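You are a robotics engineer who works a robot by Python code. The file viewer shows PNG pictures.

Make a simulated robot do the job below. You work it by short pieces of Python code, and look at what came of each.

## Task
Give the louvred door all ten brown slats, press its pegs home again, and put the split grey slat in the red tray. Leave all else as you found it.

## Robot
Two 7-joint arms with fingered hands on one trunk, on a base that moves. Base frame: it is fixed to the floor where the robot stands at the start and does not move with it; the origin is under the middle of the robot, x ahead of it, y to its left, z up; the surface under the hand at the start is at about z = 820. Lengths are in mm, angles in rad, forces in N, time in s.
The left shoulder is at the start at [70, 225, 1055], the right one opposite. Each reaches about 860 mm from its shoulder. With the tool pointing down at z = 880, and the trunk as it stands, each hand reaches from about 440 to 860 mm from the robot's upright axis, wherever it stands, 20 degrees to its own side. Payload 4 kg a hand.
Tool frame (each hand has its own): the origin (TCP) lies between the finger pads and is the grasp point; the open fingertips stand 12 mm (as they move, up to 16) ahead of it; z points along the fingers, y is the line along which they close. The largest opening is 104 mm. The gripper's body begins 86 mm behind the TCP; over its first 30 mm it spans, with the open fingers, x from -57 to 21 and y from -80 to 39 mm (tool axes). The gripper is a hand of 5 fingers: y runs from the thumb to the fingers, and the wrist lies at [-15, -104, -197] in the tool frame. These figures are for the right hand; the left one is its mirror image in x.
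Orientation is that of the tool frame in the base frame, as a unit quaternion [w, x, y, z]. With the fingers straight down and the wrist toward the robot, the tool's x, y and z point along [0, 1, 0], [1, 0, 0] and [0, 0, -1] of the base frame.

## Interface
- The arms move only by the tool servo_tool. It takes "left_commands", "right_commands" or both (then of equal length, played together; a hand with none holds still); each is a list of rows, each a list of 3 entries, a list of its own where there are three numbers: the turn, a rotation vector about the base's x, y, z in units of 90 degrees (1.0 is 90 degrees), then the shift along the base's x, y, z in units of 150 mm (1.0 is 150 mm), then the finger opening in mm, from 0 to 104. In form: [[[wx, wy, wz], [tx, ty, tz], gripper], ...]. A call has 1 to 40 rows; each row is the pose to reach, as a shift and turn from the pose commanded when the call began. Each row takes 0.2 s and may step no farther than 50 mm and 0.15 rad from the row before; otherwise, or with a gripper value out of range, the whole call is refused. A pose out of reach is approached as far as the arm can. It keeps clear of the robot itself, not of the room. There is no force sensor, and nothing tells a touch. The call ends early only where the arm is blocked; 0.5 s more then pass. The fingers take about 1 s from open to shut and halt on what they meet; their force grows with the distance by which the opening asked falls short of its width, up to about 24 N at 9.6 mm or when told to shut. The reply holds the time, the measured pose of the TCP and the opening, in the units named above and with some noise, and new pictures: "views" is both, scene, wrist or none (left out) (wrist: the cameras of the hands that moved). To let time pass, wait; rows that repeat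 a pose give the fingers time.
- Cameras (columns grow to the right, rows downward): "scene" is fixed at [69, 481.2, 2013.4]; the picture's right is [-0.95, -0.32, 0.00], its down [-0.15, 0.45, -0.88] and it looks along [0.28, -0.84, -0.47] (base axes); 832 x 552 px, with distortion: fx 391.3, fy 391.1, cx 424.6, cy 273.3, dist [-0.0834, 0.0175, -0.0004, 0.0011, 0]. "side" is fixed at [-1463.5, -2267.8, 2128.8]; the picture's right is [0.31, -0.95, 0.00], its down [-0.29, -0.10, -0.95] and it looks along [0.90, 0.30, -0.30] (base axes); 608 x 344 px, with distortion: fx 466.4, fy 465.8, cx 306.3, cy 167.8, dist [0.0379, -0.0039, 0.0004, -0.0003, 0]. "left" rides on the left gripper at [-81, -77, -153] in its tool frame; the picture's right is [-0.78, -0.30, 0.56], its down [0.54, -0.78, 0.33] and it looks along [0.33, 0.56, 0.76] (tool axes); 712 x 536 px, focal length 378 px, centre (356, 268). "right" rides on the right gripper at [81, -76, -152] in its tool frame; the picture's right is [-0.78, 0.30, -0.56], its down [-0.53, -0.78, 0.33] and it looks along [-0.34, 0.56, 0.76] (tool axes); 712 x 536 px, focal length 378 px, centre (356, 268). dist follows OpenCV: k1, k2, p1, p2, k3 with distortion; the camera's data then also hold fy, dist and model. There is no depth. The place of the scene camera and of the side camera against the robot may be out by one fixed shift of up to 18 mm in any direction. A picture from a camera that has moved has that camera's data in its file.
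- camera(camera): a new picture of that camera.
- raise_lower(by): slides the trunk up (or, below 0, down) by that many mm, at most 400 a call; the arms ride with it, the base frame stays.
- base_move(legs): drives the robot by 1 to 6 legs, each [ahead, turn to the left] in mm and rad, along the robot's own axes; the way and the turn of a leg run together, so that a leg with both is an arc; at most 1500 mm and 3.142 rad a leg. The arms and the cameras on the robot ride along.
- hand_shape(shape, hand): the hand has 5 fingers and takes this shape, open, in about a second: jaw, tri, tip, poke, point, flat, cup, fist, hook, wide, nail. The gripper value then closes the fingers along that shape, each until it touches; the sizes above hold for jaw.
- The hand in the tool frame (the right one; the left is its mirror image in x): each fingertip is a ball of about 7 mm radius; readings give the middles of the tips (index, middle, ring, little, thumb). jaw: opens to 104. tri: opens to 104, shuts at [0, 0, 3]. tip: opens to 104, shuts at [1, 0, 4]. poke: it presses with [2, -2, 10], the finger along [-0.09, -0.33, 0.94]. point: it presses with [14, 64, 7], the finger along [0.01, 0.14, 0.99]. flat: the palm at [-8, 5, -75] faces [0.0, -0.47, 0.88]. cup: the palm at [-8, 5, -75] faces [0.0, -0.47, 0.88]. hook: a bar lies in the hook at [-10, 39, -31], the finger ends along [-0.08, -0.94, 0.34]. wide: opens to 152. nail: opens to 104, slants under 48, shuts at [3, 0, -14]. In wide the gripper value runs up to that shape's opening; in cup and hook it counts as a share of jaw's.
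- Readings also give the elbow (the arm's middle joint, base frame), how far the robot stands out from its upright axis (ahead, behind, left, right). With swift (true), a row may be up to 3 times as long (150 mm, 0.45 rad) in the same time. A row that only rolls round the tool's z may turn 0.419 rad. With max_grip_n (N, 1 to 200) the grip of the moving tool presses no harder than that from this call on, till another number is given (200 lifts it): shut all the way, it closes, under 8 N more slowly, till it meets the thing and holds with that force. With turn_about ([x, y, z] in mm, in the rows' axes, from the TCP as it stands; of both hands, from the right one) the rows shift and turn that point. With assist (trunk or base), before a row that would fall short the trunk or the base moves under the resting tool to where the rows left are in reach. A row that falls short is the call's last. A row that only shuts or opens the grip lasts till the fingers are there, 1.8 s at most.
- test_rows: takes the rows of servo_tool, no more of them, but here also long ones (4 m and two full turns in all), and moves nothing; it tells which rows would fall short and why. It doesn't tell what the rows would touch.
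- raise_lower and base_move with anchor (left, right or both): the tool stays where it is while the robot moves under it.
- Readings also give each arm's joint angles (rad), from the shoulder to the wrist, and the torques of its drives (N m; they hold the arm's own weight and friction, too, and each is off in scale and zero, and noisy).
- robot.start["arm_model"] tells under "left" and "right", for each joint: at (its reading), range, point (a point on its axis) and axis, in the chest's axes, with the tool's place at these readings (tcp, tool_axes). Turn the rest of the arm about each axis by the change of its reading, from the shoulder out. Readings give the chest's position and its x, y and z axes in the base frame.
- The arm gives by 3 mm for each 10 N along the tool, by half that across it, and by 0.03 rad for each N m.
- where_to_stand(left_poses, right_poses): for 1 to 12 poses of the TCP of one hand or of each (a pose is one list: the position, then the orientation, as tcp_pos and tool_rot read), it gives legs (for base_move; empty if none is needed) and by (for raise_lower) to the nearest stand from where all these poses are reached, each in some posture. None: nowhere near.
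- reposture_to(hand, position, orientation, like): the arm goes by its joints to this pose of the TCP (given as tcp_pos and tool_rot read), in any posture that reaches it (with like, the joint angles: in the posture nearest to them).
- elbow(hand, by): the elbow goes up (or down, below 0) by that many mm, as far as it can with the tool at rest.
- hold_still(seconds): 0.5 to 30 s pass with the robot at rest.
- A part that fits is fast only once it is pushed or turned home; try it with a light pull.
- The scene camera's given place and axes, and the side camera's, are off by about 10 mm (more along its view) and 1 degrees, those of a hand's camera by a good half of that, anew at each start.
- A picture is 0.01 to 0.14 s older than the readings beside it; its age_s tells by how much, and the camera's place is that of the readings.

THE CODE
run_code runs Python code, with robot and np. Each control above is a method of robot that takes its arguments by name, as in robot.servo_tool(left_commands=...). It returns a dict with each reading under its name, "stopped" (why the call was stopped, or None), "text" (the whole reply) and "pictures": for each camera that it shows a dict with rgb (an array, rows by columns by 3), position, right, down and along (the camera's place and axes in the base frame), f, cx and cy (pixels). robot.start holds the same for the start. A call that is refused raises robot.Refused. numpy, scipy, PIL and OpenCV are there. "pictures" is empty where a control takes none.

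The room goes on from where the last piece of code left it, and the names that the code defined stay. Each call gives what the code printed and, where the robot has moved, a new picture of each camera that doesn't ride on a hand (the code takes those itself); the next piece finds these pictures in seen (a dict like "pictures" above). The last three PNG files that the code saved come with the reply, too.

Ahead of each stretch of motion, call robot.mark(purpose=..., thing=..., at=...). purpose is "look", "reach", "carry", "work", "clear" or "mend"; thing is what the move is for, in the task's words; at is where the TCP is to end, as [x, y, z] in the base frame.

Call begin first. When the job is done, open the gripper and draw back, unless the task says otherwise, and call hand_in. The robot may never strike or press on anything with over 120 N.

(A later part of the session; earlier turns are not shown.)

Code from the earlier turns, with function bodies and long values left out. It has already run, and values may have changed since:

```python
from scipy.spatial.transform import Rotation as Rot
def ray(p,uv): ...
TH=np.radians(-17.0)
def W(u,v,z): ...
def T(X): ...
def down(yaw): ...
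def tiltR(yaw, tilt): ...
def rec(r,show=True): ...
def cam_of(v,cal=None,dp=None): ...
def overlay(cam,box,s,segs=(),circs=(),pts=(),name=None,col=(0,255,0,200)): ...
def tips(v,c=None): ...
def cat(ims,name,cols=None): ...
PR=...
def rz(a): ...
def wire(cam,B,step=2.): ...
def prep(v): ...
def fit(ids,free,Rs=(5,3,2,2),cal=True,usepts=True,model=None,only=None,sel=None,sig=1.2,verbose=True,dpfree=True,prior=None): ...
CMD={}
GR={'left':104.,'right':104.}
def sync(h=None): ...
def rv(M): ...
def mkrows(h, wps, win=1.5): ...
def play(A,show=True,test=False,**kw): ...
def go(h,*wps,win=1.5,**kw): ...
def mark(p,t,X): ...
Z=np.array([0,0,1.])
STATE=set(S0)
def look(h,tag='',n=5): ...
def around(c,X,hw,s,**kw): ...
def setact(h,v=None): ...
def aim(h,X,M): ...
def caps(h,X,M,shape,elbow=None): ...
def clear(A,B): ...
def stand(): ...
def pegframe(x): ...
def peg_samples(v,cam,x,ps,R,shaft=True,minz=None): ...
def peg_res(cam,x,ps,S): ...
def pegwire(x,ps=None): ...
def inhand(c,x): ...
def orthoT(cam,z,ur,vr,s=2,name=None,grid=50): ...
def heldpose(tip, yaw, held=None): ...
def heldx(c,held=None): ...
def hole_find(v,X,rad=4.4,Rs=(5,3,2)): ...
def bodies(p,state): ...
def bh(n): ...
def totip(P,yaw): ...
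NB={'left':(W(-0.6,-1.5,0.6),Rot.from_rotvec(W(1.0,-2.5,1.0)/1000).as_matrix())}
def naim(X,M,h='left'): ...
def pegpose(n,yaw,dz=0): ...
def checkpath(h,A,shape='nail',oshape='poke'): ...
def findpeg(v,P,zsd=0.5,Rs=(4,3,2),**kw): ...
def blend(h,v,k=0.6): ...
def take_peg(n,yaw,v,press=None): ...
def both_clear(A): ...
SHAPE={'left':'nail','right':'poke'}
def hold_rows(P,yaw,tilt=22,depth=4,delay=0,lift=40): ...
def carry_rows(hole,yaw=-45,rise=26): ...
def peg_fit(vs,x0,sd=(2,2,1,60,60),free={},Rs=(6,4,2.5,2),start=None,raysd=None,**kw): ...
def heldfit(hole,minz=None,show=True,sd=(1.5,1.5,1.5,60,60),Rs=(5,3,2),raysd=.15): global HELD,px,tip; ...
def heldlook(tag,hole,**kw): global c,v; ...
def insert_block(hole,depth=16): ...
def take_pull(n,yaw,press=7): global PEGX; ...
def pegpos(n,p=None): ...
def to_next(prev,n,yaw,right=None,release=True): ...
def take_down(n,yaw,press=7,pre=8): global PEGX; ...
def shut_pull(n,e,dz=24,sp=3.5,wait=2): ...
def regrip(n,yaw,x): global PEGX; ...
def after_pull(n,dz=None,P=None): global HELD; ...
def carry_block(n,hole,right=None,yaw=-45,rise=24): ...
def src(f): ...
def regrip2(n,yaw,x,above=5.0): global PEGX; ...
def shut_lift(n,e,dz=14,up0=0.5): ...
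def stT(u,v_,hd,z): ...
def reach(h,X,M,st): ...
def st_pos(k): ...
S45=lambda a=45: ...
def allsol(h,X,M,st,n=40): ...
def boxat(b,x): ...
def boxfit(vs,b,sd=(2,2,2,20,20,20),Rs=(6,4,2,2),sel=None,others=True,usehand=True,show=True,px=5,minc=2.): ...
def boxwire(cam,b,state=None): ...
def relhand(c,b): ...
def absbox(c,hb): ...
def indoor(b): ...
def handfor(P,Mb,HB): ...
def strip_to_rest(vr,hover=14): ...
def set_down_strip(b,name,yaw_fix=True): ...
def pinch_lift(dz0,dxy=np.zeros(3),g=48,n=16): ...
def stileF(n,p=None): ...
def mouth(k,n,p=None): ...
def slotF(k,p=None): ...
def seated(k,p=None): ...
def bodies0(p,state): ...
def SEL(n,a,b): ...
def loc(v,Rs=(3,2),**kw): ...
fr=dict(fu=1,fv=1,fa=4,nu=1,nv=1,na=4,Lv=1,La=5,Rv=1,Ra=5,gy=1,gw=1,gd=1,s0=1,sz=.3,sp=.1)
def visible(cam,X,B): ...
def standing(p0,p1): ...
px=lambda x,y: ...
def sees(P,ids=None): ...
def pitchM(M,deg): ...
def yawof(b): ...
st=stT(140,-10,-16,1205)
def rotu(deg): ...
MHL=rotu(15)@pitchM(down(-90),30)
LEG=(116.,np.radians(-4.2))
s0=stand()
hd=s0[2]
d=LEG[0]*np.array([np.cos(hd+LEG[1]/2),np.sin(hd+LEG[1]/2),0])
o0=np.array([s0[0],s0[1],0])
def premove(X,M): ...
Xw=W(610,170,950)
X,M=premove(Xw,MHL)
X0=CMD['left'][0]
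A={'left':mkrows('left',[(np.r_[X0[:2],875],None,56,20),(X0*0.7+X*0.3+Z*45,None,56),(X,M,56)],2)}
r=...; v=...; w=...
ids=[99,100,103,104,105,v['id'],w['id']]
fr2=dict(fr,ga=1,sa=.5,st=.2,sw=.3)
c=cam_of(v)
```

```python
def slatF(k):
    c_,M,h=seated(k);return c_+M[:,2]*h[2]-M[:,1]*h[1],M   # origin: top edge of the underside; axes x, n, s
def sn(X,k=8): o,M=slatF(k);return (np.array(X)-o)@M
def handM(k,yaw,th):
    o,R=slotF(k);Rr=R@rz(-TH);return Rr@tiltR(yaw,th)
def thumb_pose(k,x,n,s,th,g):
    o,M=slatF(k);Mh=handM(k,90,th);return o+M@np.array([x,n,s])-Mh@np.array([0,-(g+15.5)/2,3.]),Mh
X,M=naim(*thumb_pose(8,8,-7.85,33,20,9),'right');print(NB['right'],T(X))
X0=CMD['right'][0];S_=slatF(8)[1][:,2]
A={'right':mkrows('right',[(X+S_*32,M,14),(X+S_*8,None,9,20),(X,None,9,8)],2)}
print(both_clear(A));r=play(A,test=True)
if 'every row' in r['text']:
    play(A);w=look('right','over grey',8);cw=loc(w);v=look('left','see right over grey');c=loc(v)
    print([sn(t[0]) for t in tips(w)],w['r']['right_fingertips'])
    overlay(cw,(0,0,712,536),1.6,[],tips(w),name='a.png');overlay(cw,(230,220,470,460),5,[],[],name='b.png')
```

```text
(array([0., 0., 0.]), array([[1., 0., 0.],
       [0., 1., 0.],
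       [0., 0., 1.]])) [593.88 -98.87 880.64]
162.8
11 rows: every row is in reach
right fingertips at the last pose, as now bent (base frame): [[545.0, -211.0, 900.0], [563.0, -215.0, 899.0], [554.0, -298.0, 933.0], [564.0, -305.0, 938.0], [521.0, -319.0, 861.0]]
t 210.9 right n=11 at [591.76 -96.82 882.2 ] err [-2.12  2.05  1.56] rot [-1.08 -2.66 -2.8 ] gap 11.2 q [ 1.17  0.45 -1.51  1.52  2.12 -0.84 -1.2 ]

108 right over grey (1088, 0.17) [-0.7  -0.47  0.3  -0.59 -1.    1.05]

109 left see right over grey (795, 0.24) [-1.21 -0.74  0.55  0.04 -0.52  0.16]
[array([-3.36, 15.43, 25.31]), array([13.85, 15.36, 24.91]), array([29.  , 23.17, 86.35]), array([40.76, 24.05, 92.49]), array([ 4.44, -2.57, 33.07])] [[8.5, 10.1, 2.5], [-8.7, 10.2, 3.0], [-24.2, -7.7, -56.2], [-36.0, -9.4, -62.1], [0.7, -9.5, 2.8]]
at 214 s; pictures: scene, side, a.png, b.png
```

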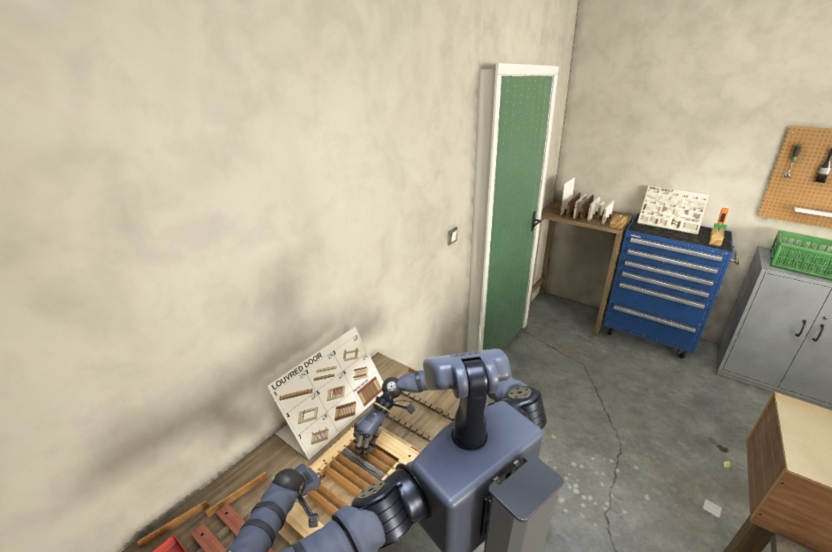

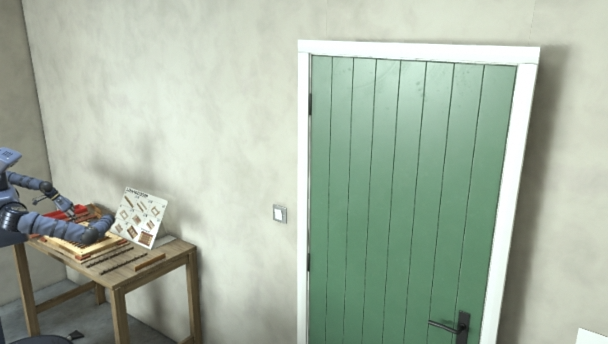

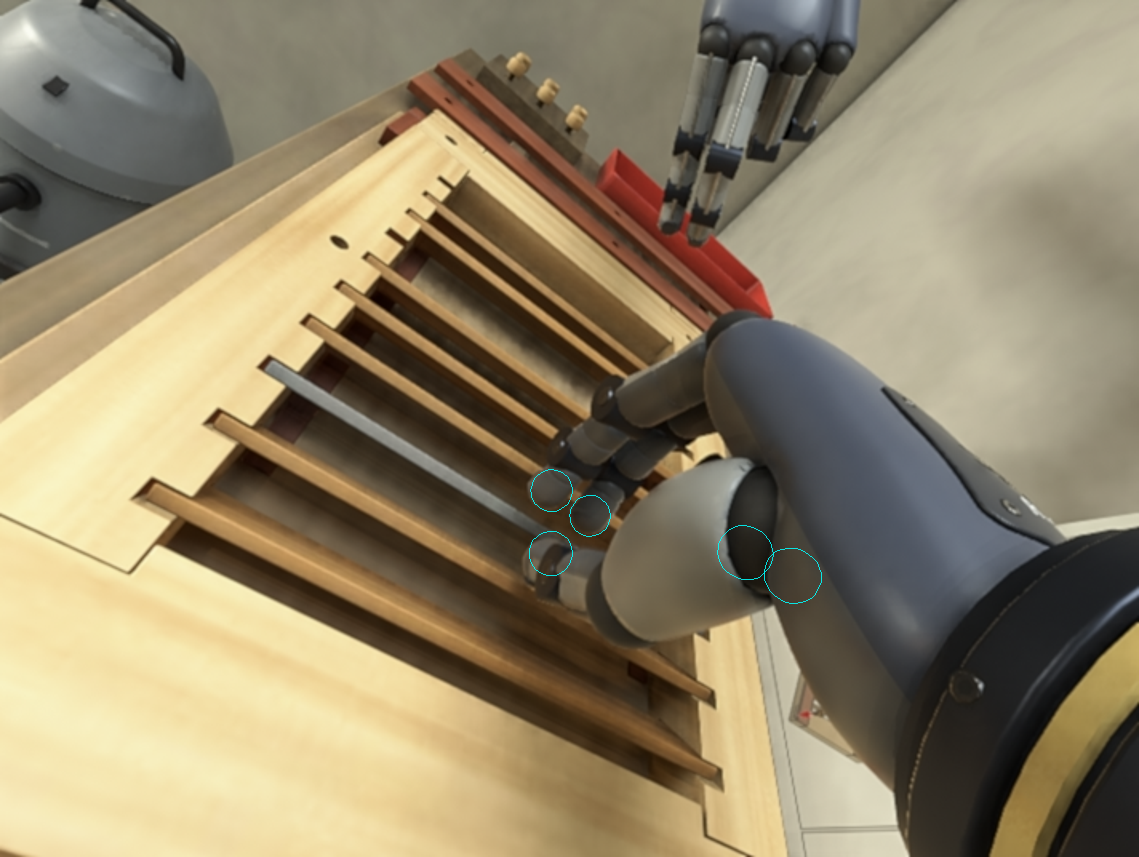

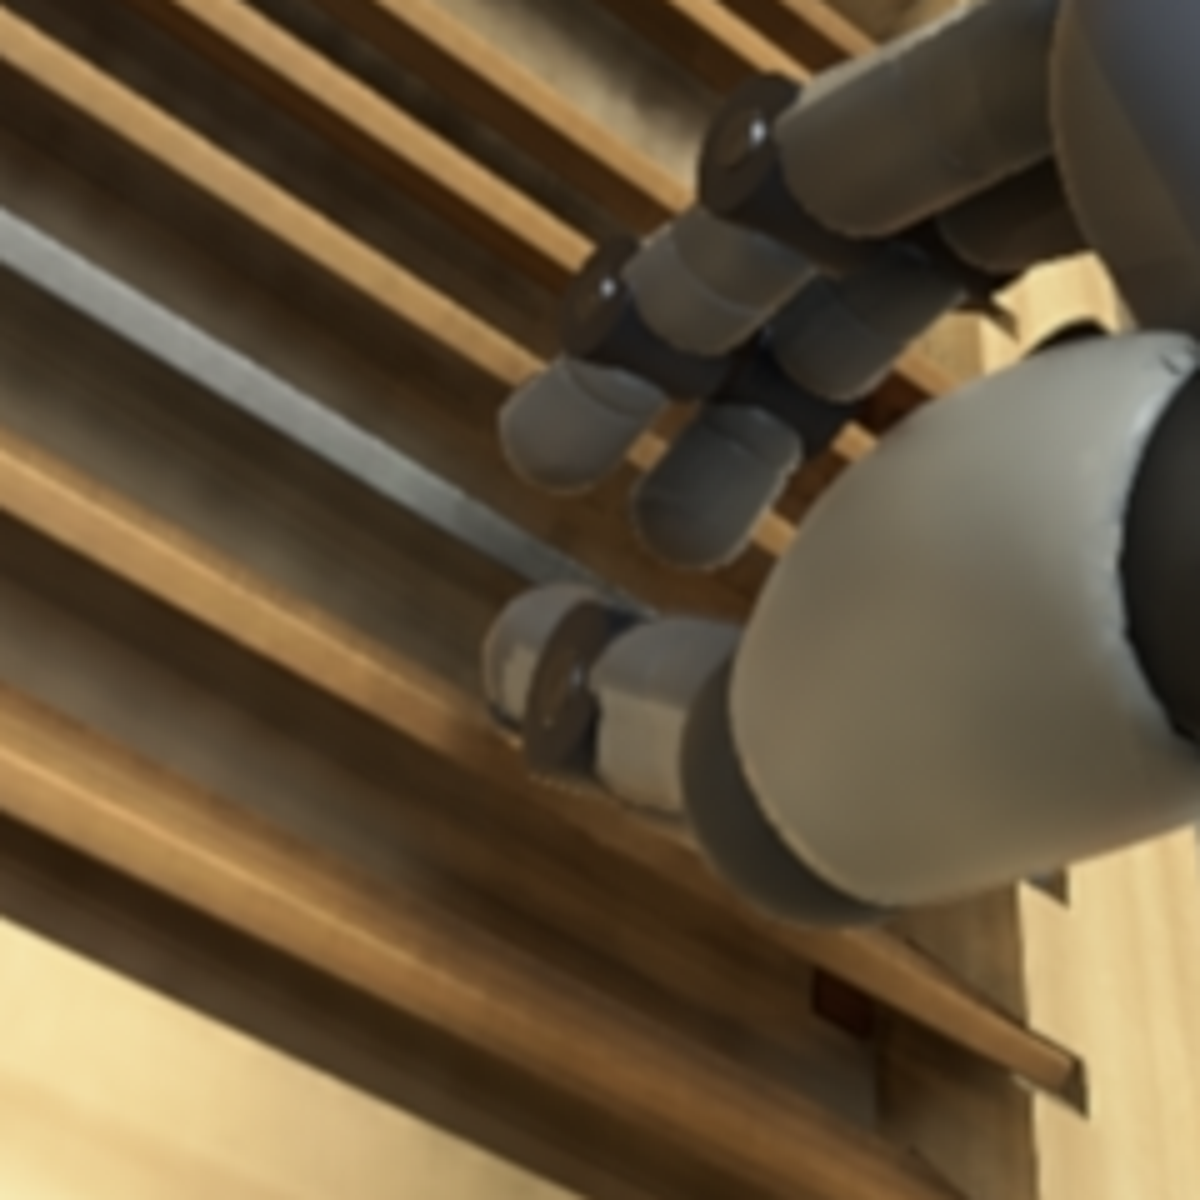

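```python
rr=robot.camera(camera='right');print([k for k in rr if k!='pictures'],rr['text'][:300])
def onx(cam,px_,x):
    o=cam['M'].T@(cam['position']-cam['X']);d=cam['M'].T@ray(cam,np.array(px_,float));return o+d*(x-o[0])/d[0]
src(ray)
Q=lambda x,y:(230+x/5,220+y/5)
for n,q,x in[('index ball',(568,425),8.5),('middle ball',(700,502),-8.7),('thumb ball',(558,660),0.5),('index DIP cap',(598,297),16.5),('index PIP cap',(748,148),17.5),('thumb IP cap',(562,688),9.5)]:
    print(n,onx(cw,Q(*q),x))
```

```text
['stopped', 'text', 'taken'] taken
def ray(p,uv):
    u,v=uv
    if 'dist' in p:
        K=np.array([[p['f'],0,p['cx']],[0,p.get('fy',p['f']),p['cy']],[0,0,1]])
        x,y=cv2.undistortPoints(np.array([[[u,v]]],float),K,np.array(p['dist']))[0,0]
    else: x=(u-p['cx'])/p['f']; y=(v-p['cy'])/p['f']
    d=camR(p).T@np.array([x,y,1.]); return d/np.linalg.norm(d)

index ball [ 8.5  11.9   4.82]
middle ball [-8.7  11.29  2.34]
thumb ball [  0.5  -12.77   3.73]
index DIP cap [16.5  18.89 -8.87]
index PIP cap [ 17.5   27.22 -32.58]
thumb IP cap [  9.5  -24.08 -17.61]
at 216 s; pictures: none, as the robot has not moved
```

```python
TB=np.array([0.5,-12.5,3.4]);FB=np.array([0,11.8,3.6])
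def thumb_pose(k,x,n,s,th,tb=None):
    o,M=slatF(k);Mh=handM(k,90,th);return o+M@np.array([x,n,s])-Mh@(TB if tb is None else tb),Mh
print('thumb now',sn(cw['X']+cw['M']@TB),'fingers',sn(cw['X']+cw['M']@FB))
blend('right',w,0.8)
X1,M1=aim('right',*thumb_pose(8,7,-7.5,26,18));X2,_=aim('right',*thumb_pose(8,7,-7.5,11,18))
go('right',(X1,M1,9,5),(X2,None,9,6),win=1)
w=look('right','half in',6);cw=loc(w)
print('thumb now',sn(cw['X']+cw['M']@TB),'fingers',sn(cw['X']+cw['M']@FB),w['r']['right_fingertips'])
overlay(cw,(230,220,470,460),5,[],[(cw['X']+cw['M']@TB,7.7)]+[(cw['X']+cw['M']@(FB+[x_,0,0]),7.2) for x_ in(8.5,-8.7)],name='b.png')
```

```text
thumb now [ 4.64 -5.56 33.74] fingers [ 5.15 16.55 23.66]
t 219.7 right n=6 at [593.85 -83.11 865.3 ] err [-1.81  0.87  2.22] rot [-0.97 -1.35  5.38] gap 9.5 q [ 1.17  0.4  -1.56  1.48  2.1  -0.82 -1.2 ]

110 right half in (1174, 0.19) [-0.35 -0.57  0.12 -0.54 -0.92 -0.69]
thumb now [ 6.41 -7.53 11.68] fingers [ 6.78 14.24  0.88] [[9.2, 10.7, 4.4], [-8.5, 10.9, 4.1], [-25.3, -8.1, -55.1], [-36.2, -8.5, -62.1], [0.1, -12.1, 3.0]]
at 221 s; pictures: scene, side, b.png
```

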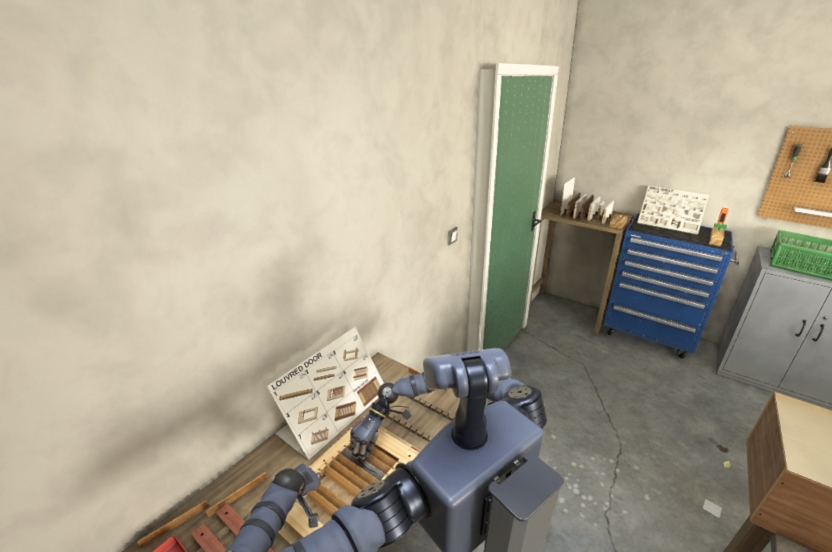

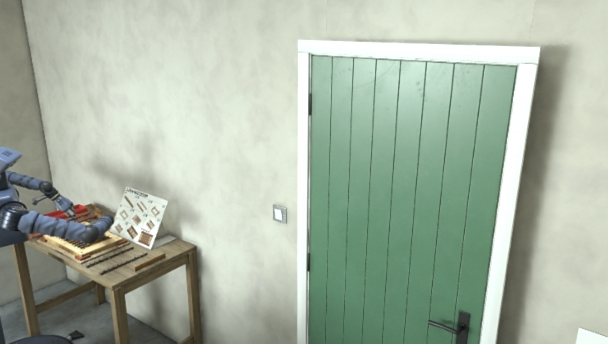

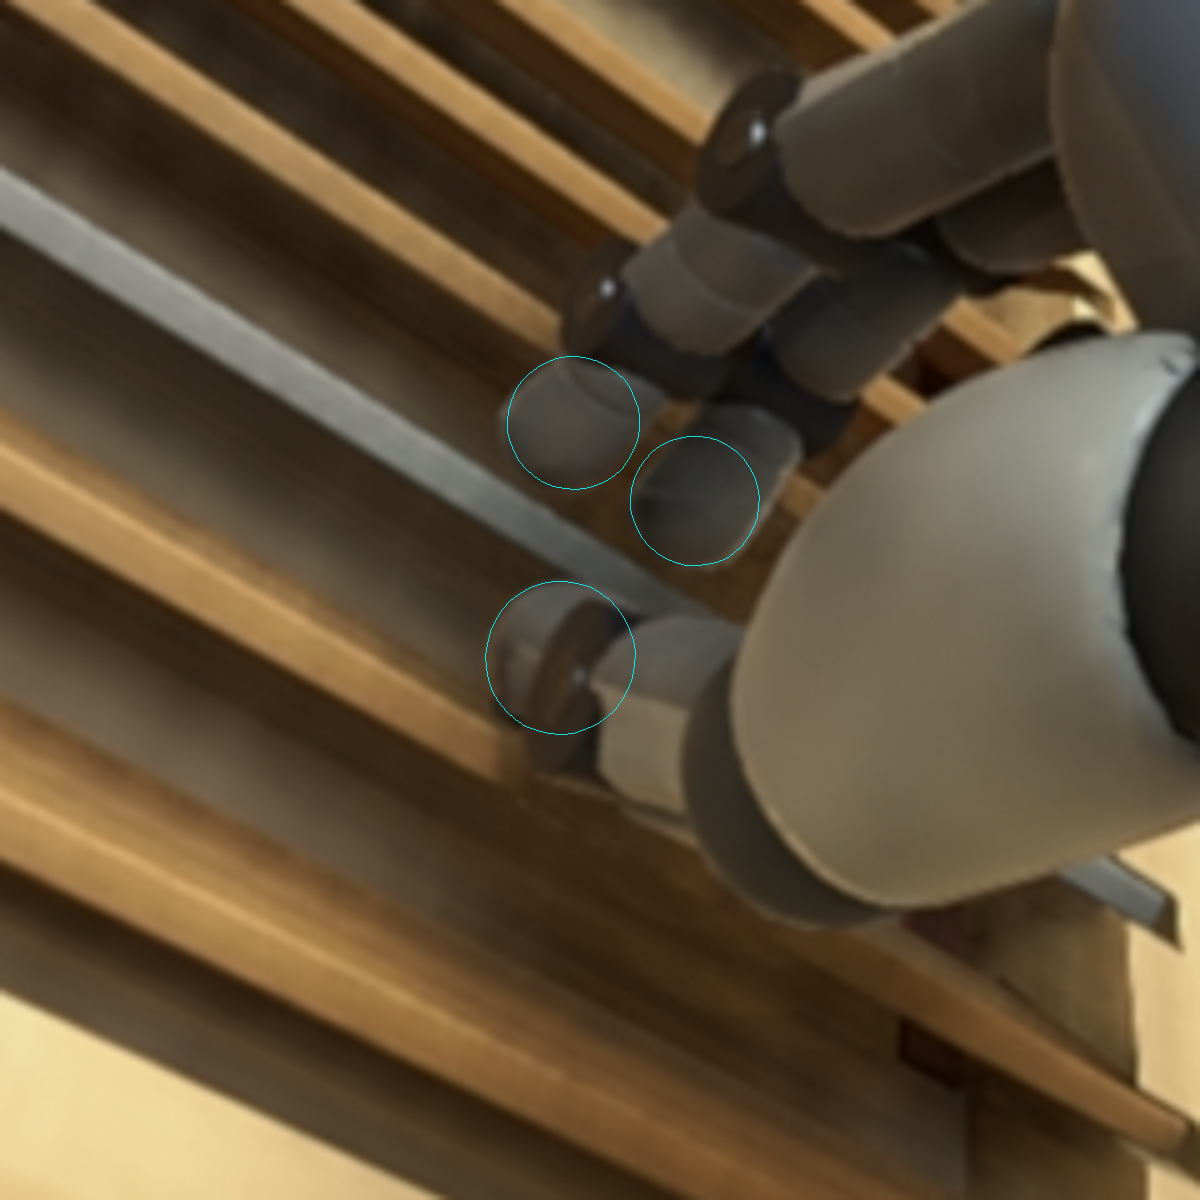

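```python
o8,M8=slatF(8)
go('right',(CMD['right'][0]-M8[:,2]*15.0+M8[:,1]*0.1,None,9,5),win=1)
w=look('right','in',6);cw=loc(w)
def showtips(cw,name='b.png',segs=()):
    overlay(cw,(230,220,470,460),5,segs,[(cw['X']+cw['M']@TB,7.7)]+[(cw['X']+cw['M']@(FB+[x_,0,0]),7.2) for x_ in(8.5,-8.7)],name=name)
print('thumb now',sn(cw['X']+cw['M']@TB),'fingers',sn(cw['X']+cw['M']@FB),w['r']['right_fingertips'],w['r']['right_joint torques'])
showtips(cw)
```

```text
t 224.2 right n=5 at [593.44 -71.52 854.4 ] err [-2.2   1.97  2.05] rot [ 1.23 -2.69  3.15] gap 6.6 q [ 1.15  0.37 -1.56  1.46  2.08 -0.8  -1.2 ]

111 right in (1186, 0.21) [-0.25 -0.58  0.35 -0.29 -1.23 -0.04]
thumb now [ 5.94 -6.46 -3.44] fingers [  6.34  15.33 -14.21] [[9.2, 10.7, 4.4], [-9.5, 11.2, 3.3], [-25.3, -8.1, -55.1], [-36.2, -8.5, -62.1], [-0.2, -12.5, 4.2]] [13.6, -0.49, 6.19, 2.43, 0.49, 0.37, 0.22]
at 225 s; pictures: scene, side, b.png
```

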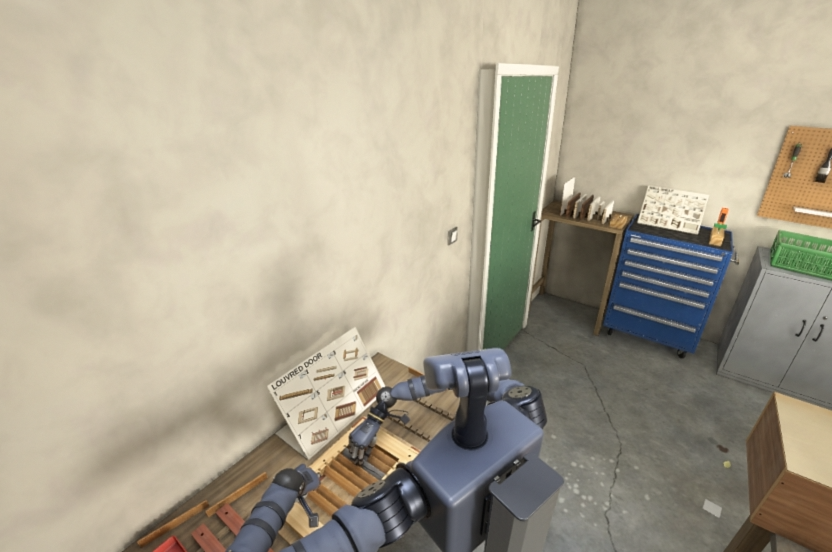

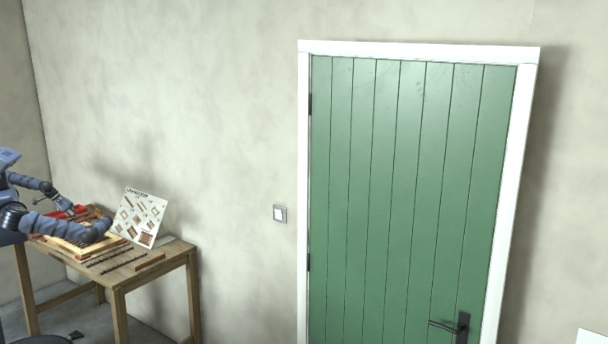

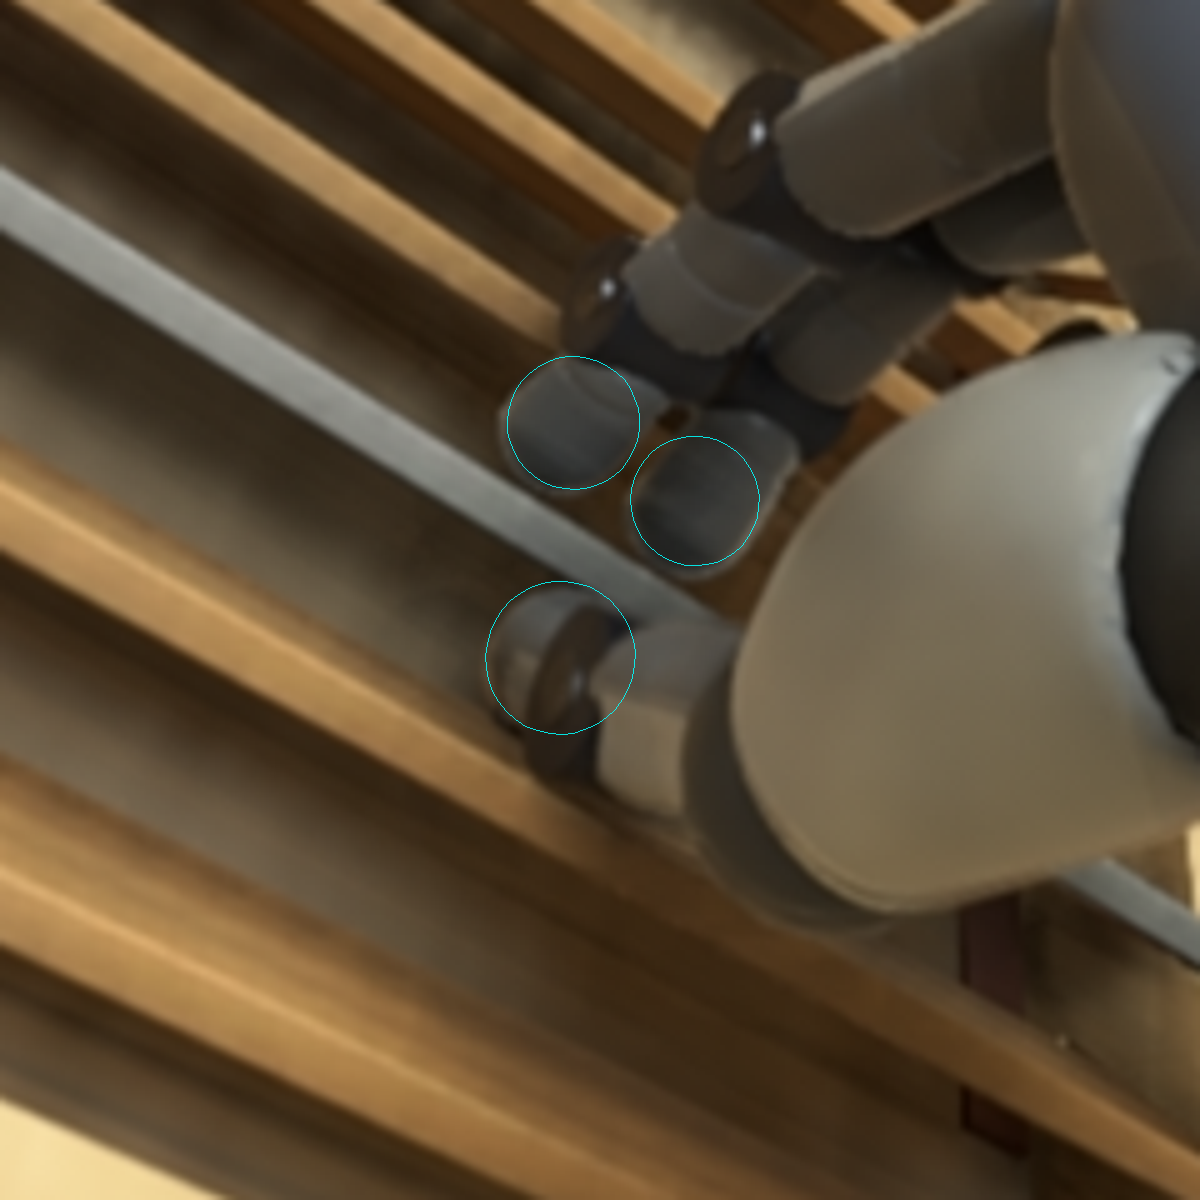

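```python
PM=np.array([0.2,-0.4,3.6])
setact('right',w);print('pinch mid',sn(cw['X']+cw['M']@PM))
def mid_pose(k,x,n,s,th,yaw=90):
    o,M=slatF(k);Mh=handM(k,yaw,th);return o+M@np.array([x,n,s])-Mh@PM,Mh
p0=sn(cw['X']+cw['M']@PM)
mark('work','split grey slat',mid_pose(8,p0[0],3,p0[2]+45,42)[0])
X0,M0=aim('right',*mid_pose(8,p0[0],3.2,p0[2],18))
A=mkrows('right',[(X0,None,9,3)],0.5)[-1:];A[0,6]=0
play({'right':np.vstack([A,A,A])},max_grip_n=5)
X1,M1=aim('right',*mid_pose(8,p0[0],3.2,p0[2]+7,19));X2,M2=aim('right',*mid_pose(8,p0[0],3.2,p0[2]+15,22))
go('right',(X1,M1,0,3.5),(X2,M2,0,4),win=1)
STATE.discard(8)
w=look('right','pull 14',6);cw=loc(w)
print('mid now',sn(cw['X']+cw['M']@PM),w['r']['right_fingertips'],w['r']['right_joint torques'])
bs=boxat(seated(8),np.array([0,0,13,0,0,0.]))
overlay(cw,(60,150,500,520),3,boxwire(cw,bs,STATE),name='b.png')
```

```text
pinch mid [ 6.19  4.35 -8.9 ]
t 226.5 right n=3 at [593.16 -72.65 854.5 ] err [-2.48  1.66  2.94] rot [ 2.89 -0.45  3.51] gap 4.4 q [ 1.14  0.37 -1.56  1.46  2.08 -0.81 -1.2 ]
t 228.1 right n=6 at [594.24 -83.72 864.7 ] err [-1.42  1.25  2.41] rot [-4.35 -1.04  2.21] gap 4.9 q [ 1.11  0.41 -1.5   1.46  2.13 -0.83 -1.26]

112 right pull 14 (1090, 0.22) [-0.84  0.62  0.07 -0.14 -1.27  0.22]
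mid now [6.48 3.22 5.02] [[8.3, 7.9, 3.9], [-7.8, 8.1, 4.1], [-24.8, -6.5, -63.7], [-36.3, -6.1, -68.5], [-0.1, -10.5, 1.8]] [15.03, 0.67, 7.28, 2.27, 0.54, 0.43, 0.09]
at 229 s; pictures: scene, side, b.png
```

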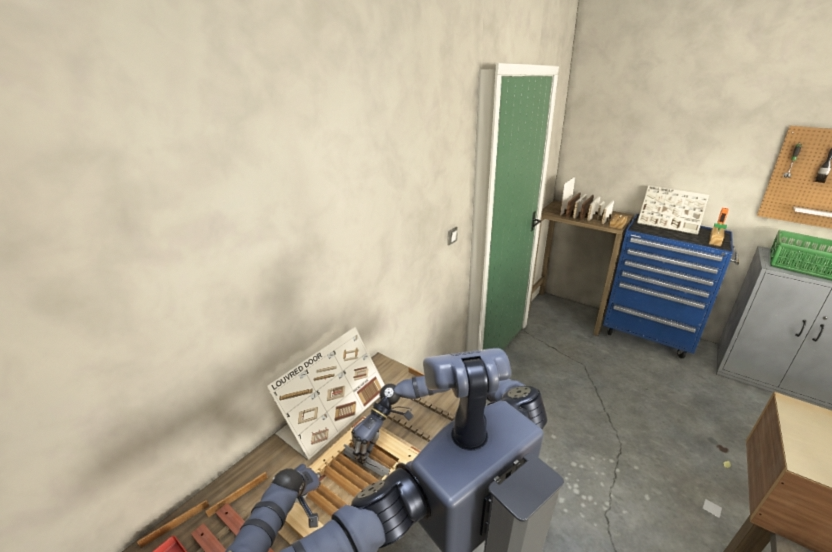

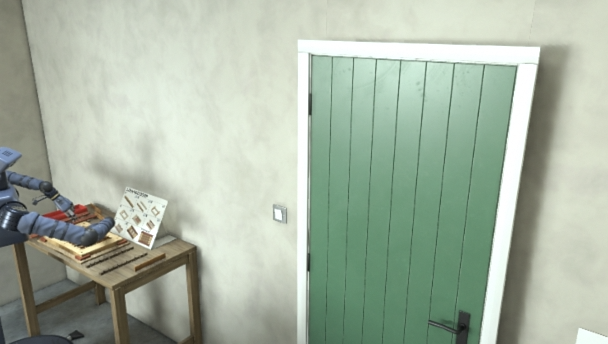

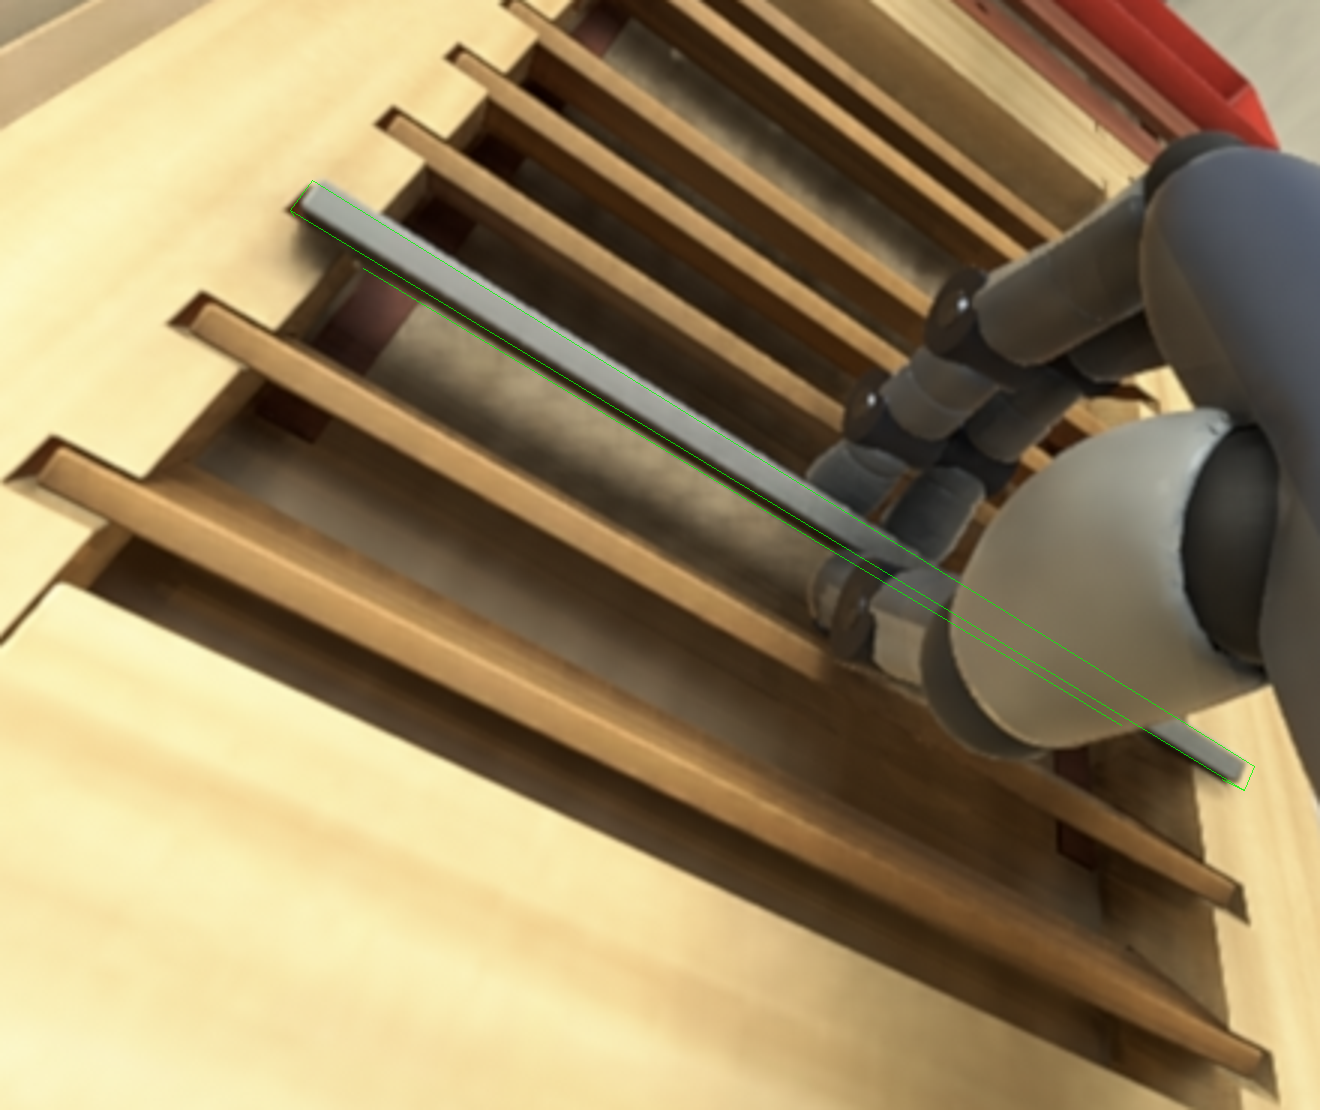

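```python
v=look('left','see pull 14');c=loc(v)
for vv in(w,v): prep(vv)
b=boxfit([w,v],boxat(seated(8),np.array([0,0,10,0,0,0.])),sd=(1,.5,4,20,30,3),Rs=(5,3,2,2),usehand=False,sel=lambda n,a,b_:a[2]>0 and b_[2]>0)
print(sn(b[0]+b[1][:,2]*b[2][2]),rv(M8.T@b[1])*1000)
cat([around(cw,b[0]+b[1]@(b[2]*[-1,0,1]),30,10,segs=boxwire(cw,b,STATE)),around(cw,b[0]+b[1]@(b[2]*[1,0,1]),30,10,segs=boxwire(cw,b,STATE)),overlay(c,(220,0,400,180),3.33,boxwire(c,b,STATE))],'b.png')
```

```text
113 left see pull 14 (758, 0.33) [-1.09 -0.67  0.32  0.05 -0.43  0.77]
boxfit [ -0.14   0.44   4.32 -14.04  54.8   -0.68] sd [ 0.35  0.26  0.22 16.98  4.27  1.23] [103, 29] med 0.22 in 0.89
[ 0.67  3.21 14.3 ] [-14.04  54.8   -0.68]
at 232 s; pictures: b.png
```

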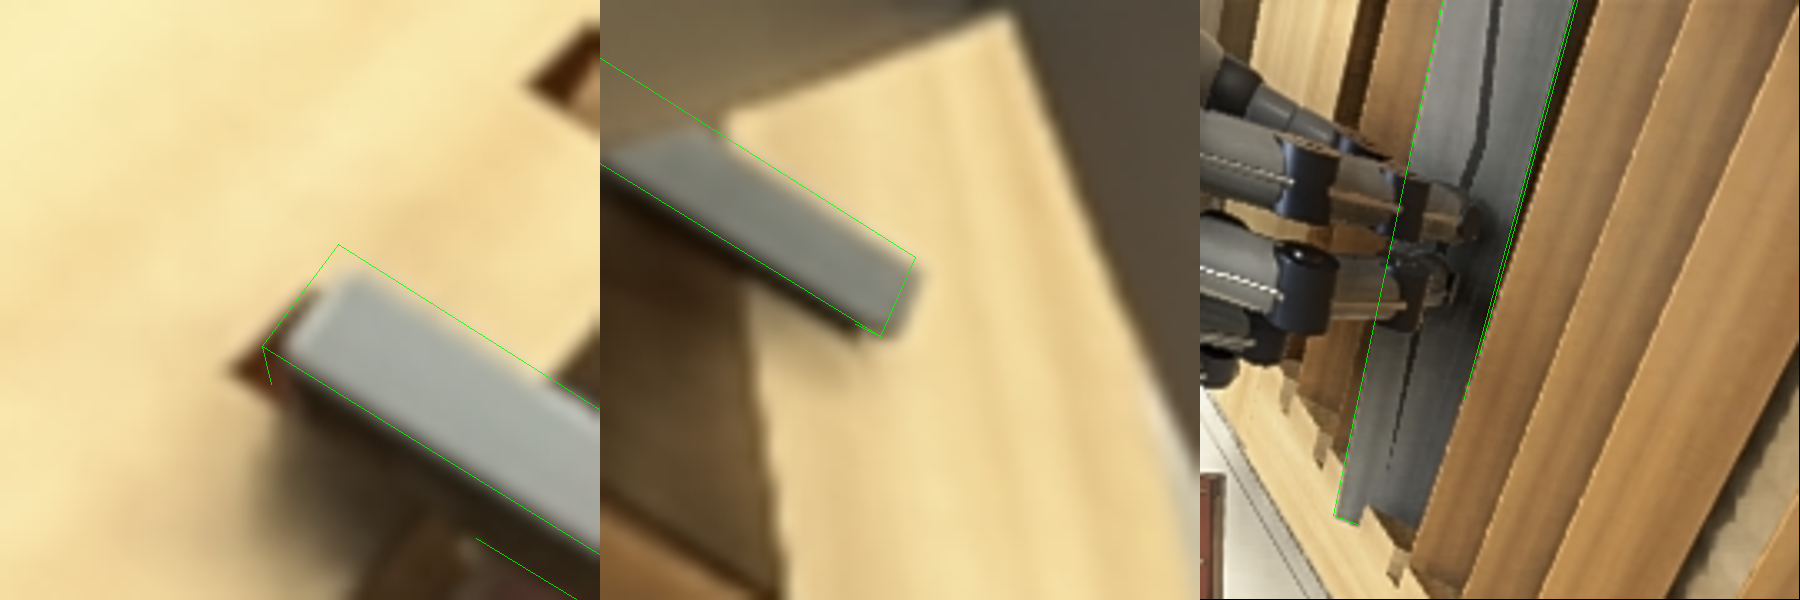

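```python
setact('right',w);p1=sn(cw['X']+cw['M']@PM)
def mp(s,th,rn):
    X,M=mid_pose(8,p1[0],3.2,s,th);P=X+M@PM;M=Rot.from_rotvec(M8[:,1]*rn/1000).as_matrix()@M;return aim('right',P-M@PM,M)
wp=[mp(p1[2]+5,25,-30)+(0,3),mp(p1[2]+13,33,-55)+(0,3.5),mp(p1[2]+24,41,-55)+(0,5),mp(p1[2]+34,42,-55)+(0,7)]
go('right',*wp,win=1,max_grip_n=7)
w=look('right','grey out',6);cw=loc(w);v=look('left','see grey out');c=loc(v)
print('mid now',sn(cw['X']+cw['M']@PM),w['r']['right_fingertips'])
bs=boxat(seated(8),np.array([0,0,48,0,0,0.]))
cat([overlay(cw,(60,100,500,520),2.2,boxwire(cw,bs,STATE)),overlay(c,(160,0,420,250),3.5,boxwire(c,bs,STATE))],'b.png')
```

```text
t 235.8 right n=9 at [ 594.88 -108.72  887.6 ] err [-0.61  1.03  1.4 ] rot [-2.16  3.57 -3.9 ] gap 2.0 q [ 0.87  0.49 -1.23  1.41  2.41 -0.96 -1.63]

114 right grey out (849, 0.33) [-0.9   0.4   0.56  0.17 -1.27 -0.37]

115 left see grey out (788, 0.31) [-1.19 -0.66  0.33  0.45 -0.46  0.88]
mid now [ 8.1   2.36 39.73] [[9.1, 7.6, 3.5], [-9.2, 8.0, 3.7], [-26.4, -3.7, -65.1], [-37.0, -6.6, -70.0], [0.5, -7.7, 2.1]]
at 239 s; pictures: scene, side, b.png
```

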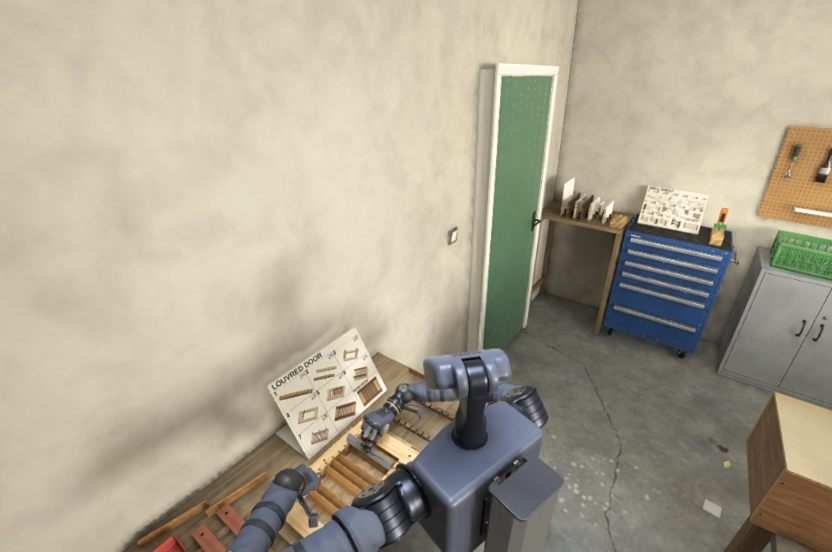

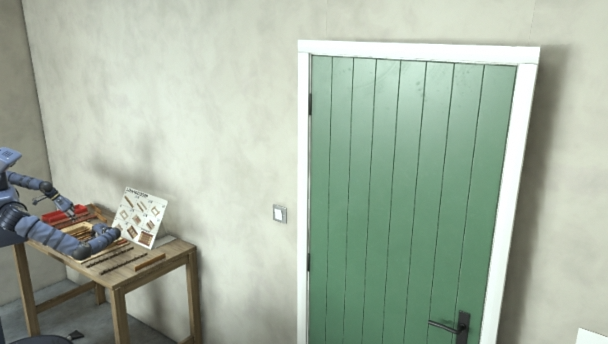

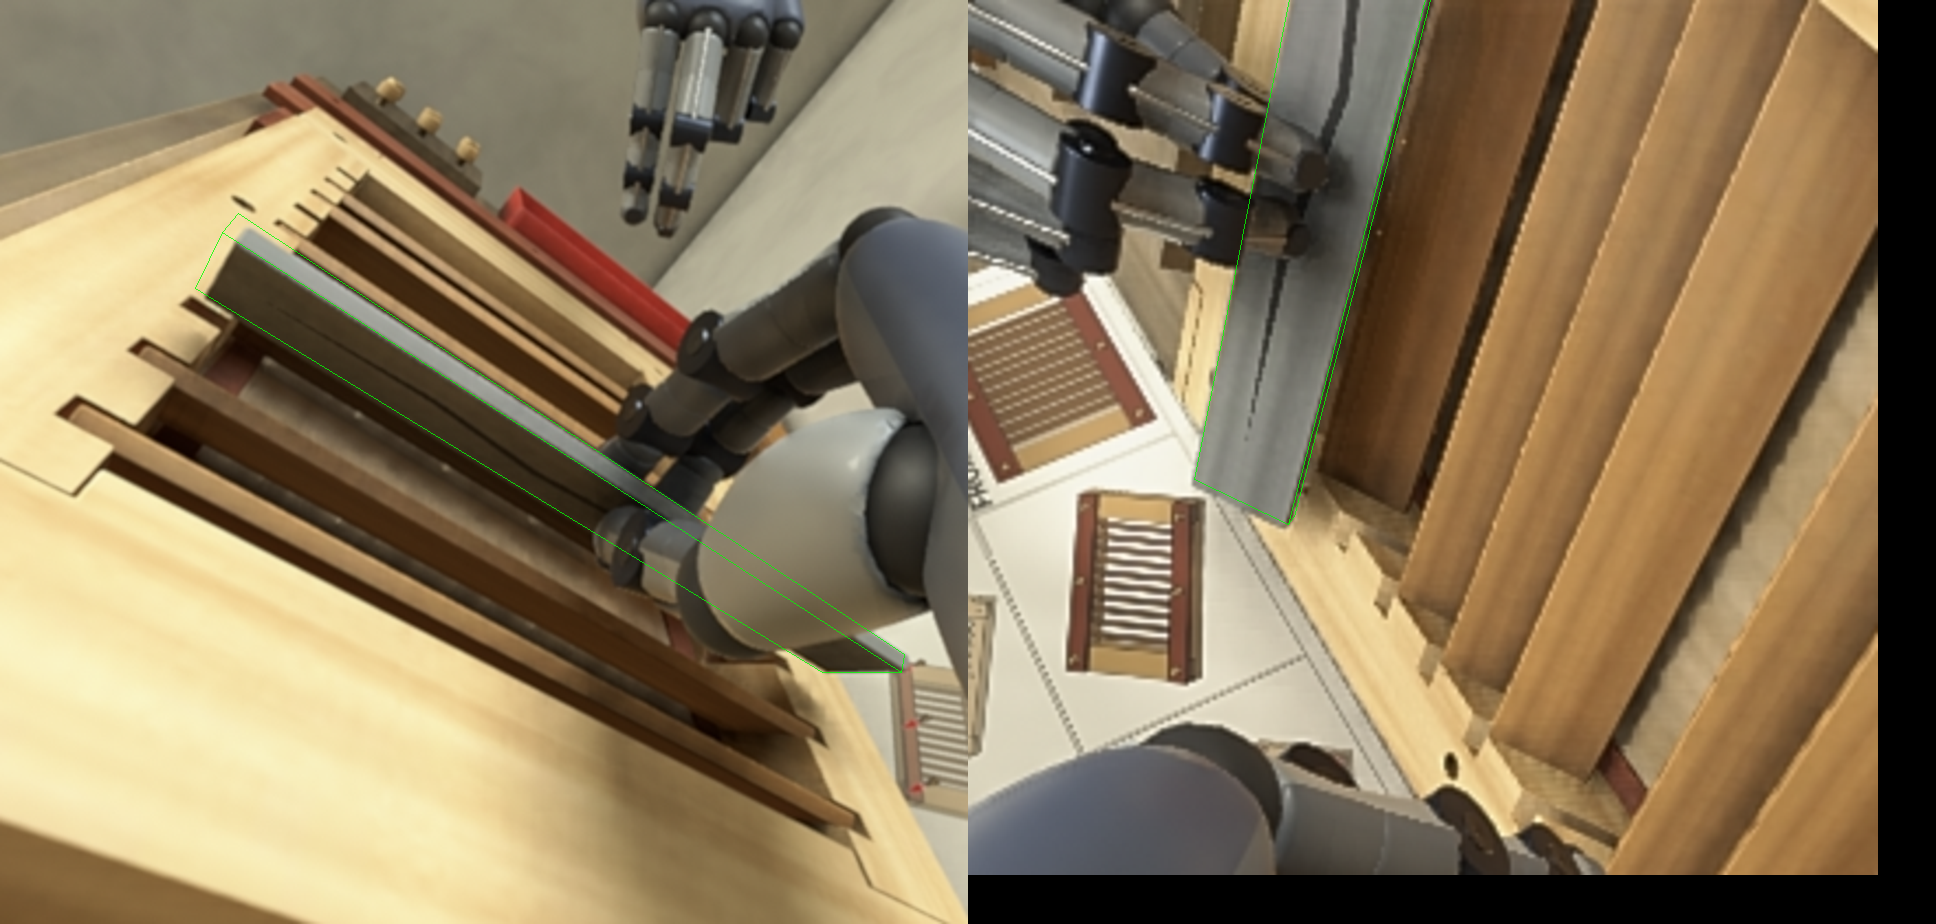

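```python
bg=boxfit([w,v],boxat(bs,np.array([2,-1,0,0,0,0.])),sd=(3,2,3,60,40,30),Rs=(6,4,2,2),usehand=False)
print(sn(bg[0]),rv(M8.T@bg[1])*1000);HG=relhand(cw,bg);print(HG)
# slat at the hand-over: along u, leaned 15 deg
Mb=rotu(15)@rz(TH);Pb=W(662,52,925)
XR,MR=handfor(Pb,Mb,HG);print(T(XR))
# left pinch 62 mm nearer than the slat's middle, 5 mm above its mid height
def left_at(b,x=-60,z=4.5,back=0.):
    Rb=b[1]@rz(-TH);M=Rb@pitchM(down(-90),30);return b[0]+b[1]@np.array([x,0,z+back])-M@np.array([0,0,3.5]),M
XL,ML=left_at((Pb,Mb),x=-72,back=38);XL=XL+Mb[:,1]*6
mark('carry','split grey slat',XR);X0=CMD['right'][0]
A={'right':mkrows('right',[(X0+Z*30+W(8,8,0),None,0,18),(XR,MR,0,26)],2),'left':mkrows('left',[(*naim(XL,ML),30,14)],2)}
print('clear',both_clear(A));r=play(A,test=True)
```

```text
boxfit [  0.52   0.88   0.13 -27.34  -3.57   7.47] sd [0.19 0.11 0.16 4.54 3.27 2.01] [156, 101] med 0.33 in 0.75
[ 2.52  2.45 33.48] [-27.34  -3.57   7.47]
(array([ 6.13, -0.17,  9.52]), array([[-1.  ,  0.02, -0.05],
       [ 0.02,  1.  , -0.  ],
       [ 0.05, -0.  , -1.  ]]), array([99.  ,  2.56, 14.66]))
[667.62  49.57 934.53]
clear -0.1
11 rows: every row is in reach
left fingertips at the last pose, as now bent (base frame): [[555.0, -175.0, 950.0], [569.0, -183.0, 957.0], [568.0, -132.0, 1031.0], [574.0, -135.0, 1043.0], [594.0, -71.0, 984.0]]
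right fingertips at the last pose, as now bent (base frame): [[646.0, -136.0, 934.0], [663.0, -142.0, 935.0], [666.0, -173.0, 1000.0], [676.0, -179.0, 1004.0], [649.0, -154.0, 931.0]]
at 240 s; pictures: scene, side
```

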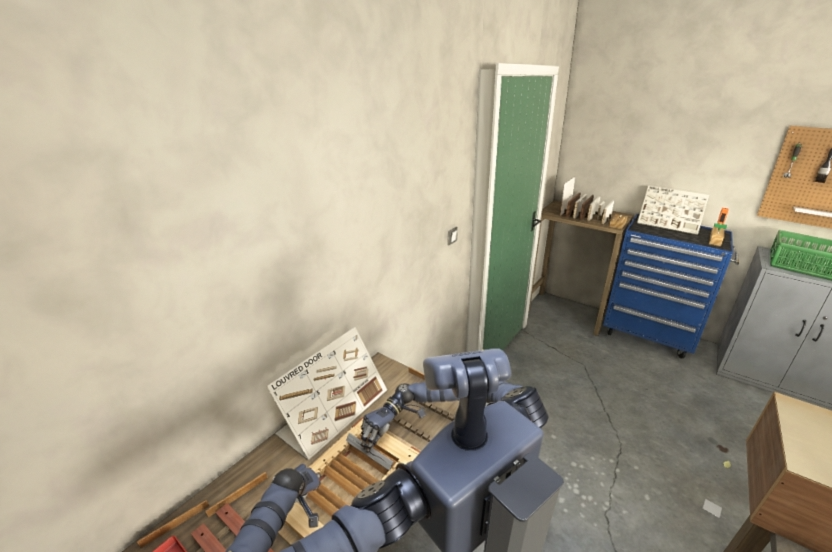

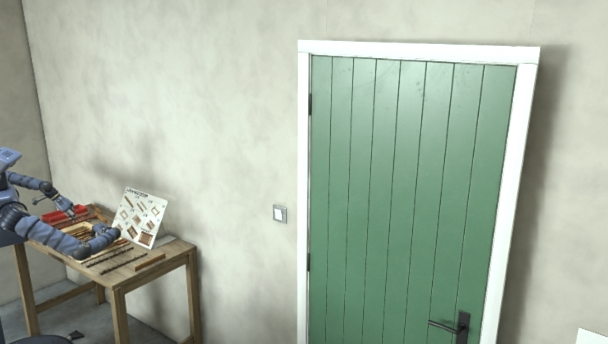

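```python
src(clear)
_caps=caps
def caps(h,X,M,shape,elbow=None,g=None):
    if shape!='tri': return _caps(h,X,M,shape,elbow)
    o=_caps(h,X,M,'poke',None)[:6];g=(GR[h] if g is None else g);g=min(g,30)/2
    C=[]
    for x in(8.5,-9): C+=[((x,35,-68),(x,25+g*.6,-31),10),((x,25+g*.6,-31),(x,16+g,-7),8.5),((x,16+g,-7),(x,8+g,4),8)]
    C+=[((-27,33,-68),(-27,22,-32),10),((-27,22,-32),(-25,0,-35),9),((-44,28,-72),(-41,18,-42),10),((-41,18,-42),(-38,-3,-45),9),((5,-45,-60),(0,-19-g*.8,-16),11),((0,-19-g*.8,-16),(0,-8-g,4),8.5)]
    m=np.array([-1 if h=='left' else 1,1,1.]);o+=[(X+M@(m*a),X+M@(m*b),r_) for a,b,r_ in C]
    if elbow is not None: o.append((o[0][0],np.array(elbow),48))
    return o
for x_,bk in[(-72,38),(-80,30),(-62,0),(-66,0),(-70,0)]:
    XL,ML=left_at((Pb,Mb),x=x_,back=bk);print(x_,bk,clear(caps('left',XL,ML,'tri',g=26),caps('right',XR,MR,'tri')))
```

```text
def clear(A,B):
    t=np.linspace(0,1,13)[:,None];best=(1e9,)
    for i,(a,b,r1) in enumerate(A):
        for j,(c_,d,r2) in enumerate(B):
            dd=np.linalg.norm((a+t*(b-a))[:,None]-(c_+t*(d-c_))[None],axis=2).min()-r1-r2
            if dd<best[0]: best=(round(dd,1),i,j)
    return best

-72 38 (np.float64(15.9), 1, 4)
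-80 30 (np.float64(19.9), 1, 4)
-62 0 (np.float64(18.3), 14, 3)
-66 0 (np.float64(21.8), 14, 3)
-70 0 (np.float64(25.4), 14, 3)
at 240 s; pictures: none, as the robot has not moved
```

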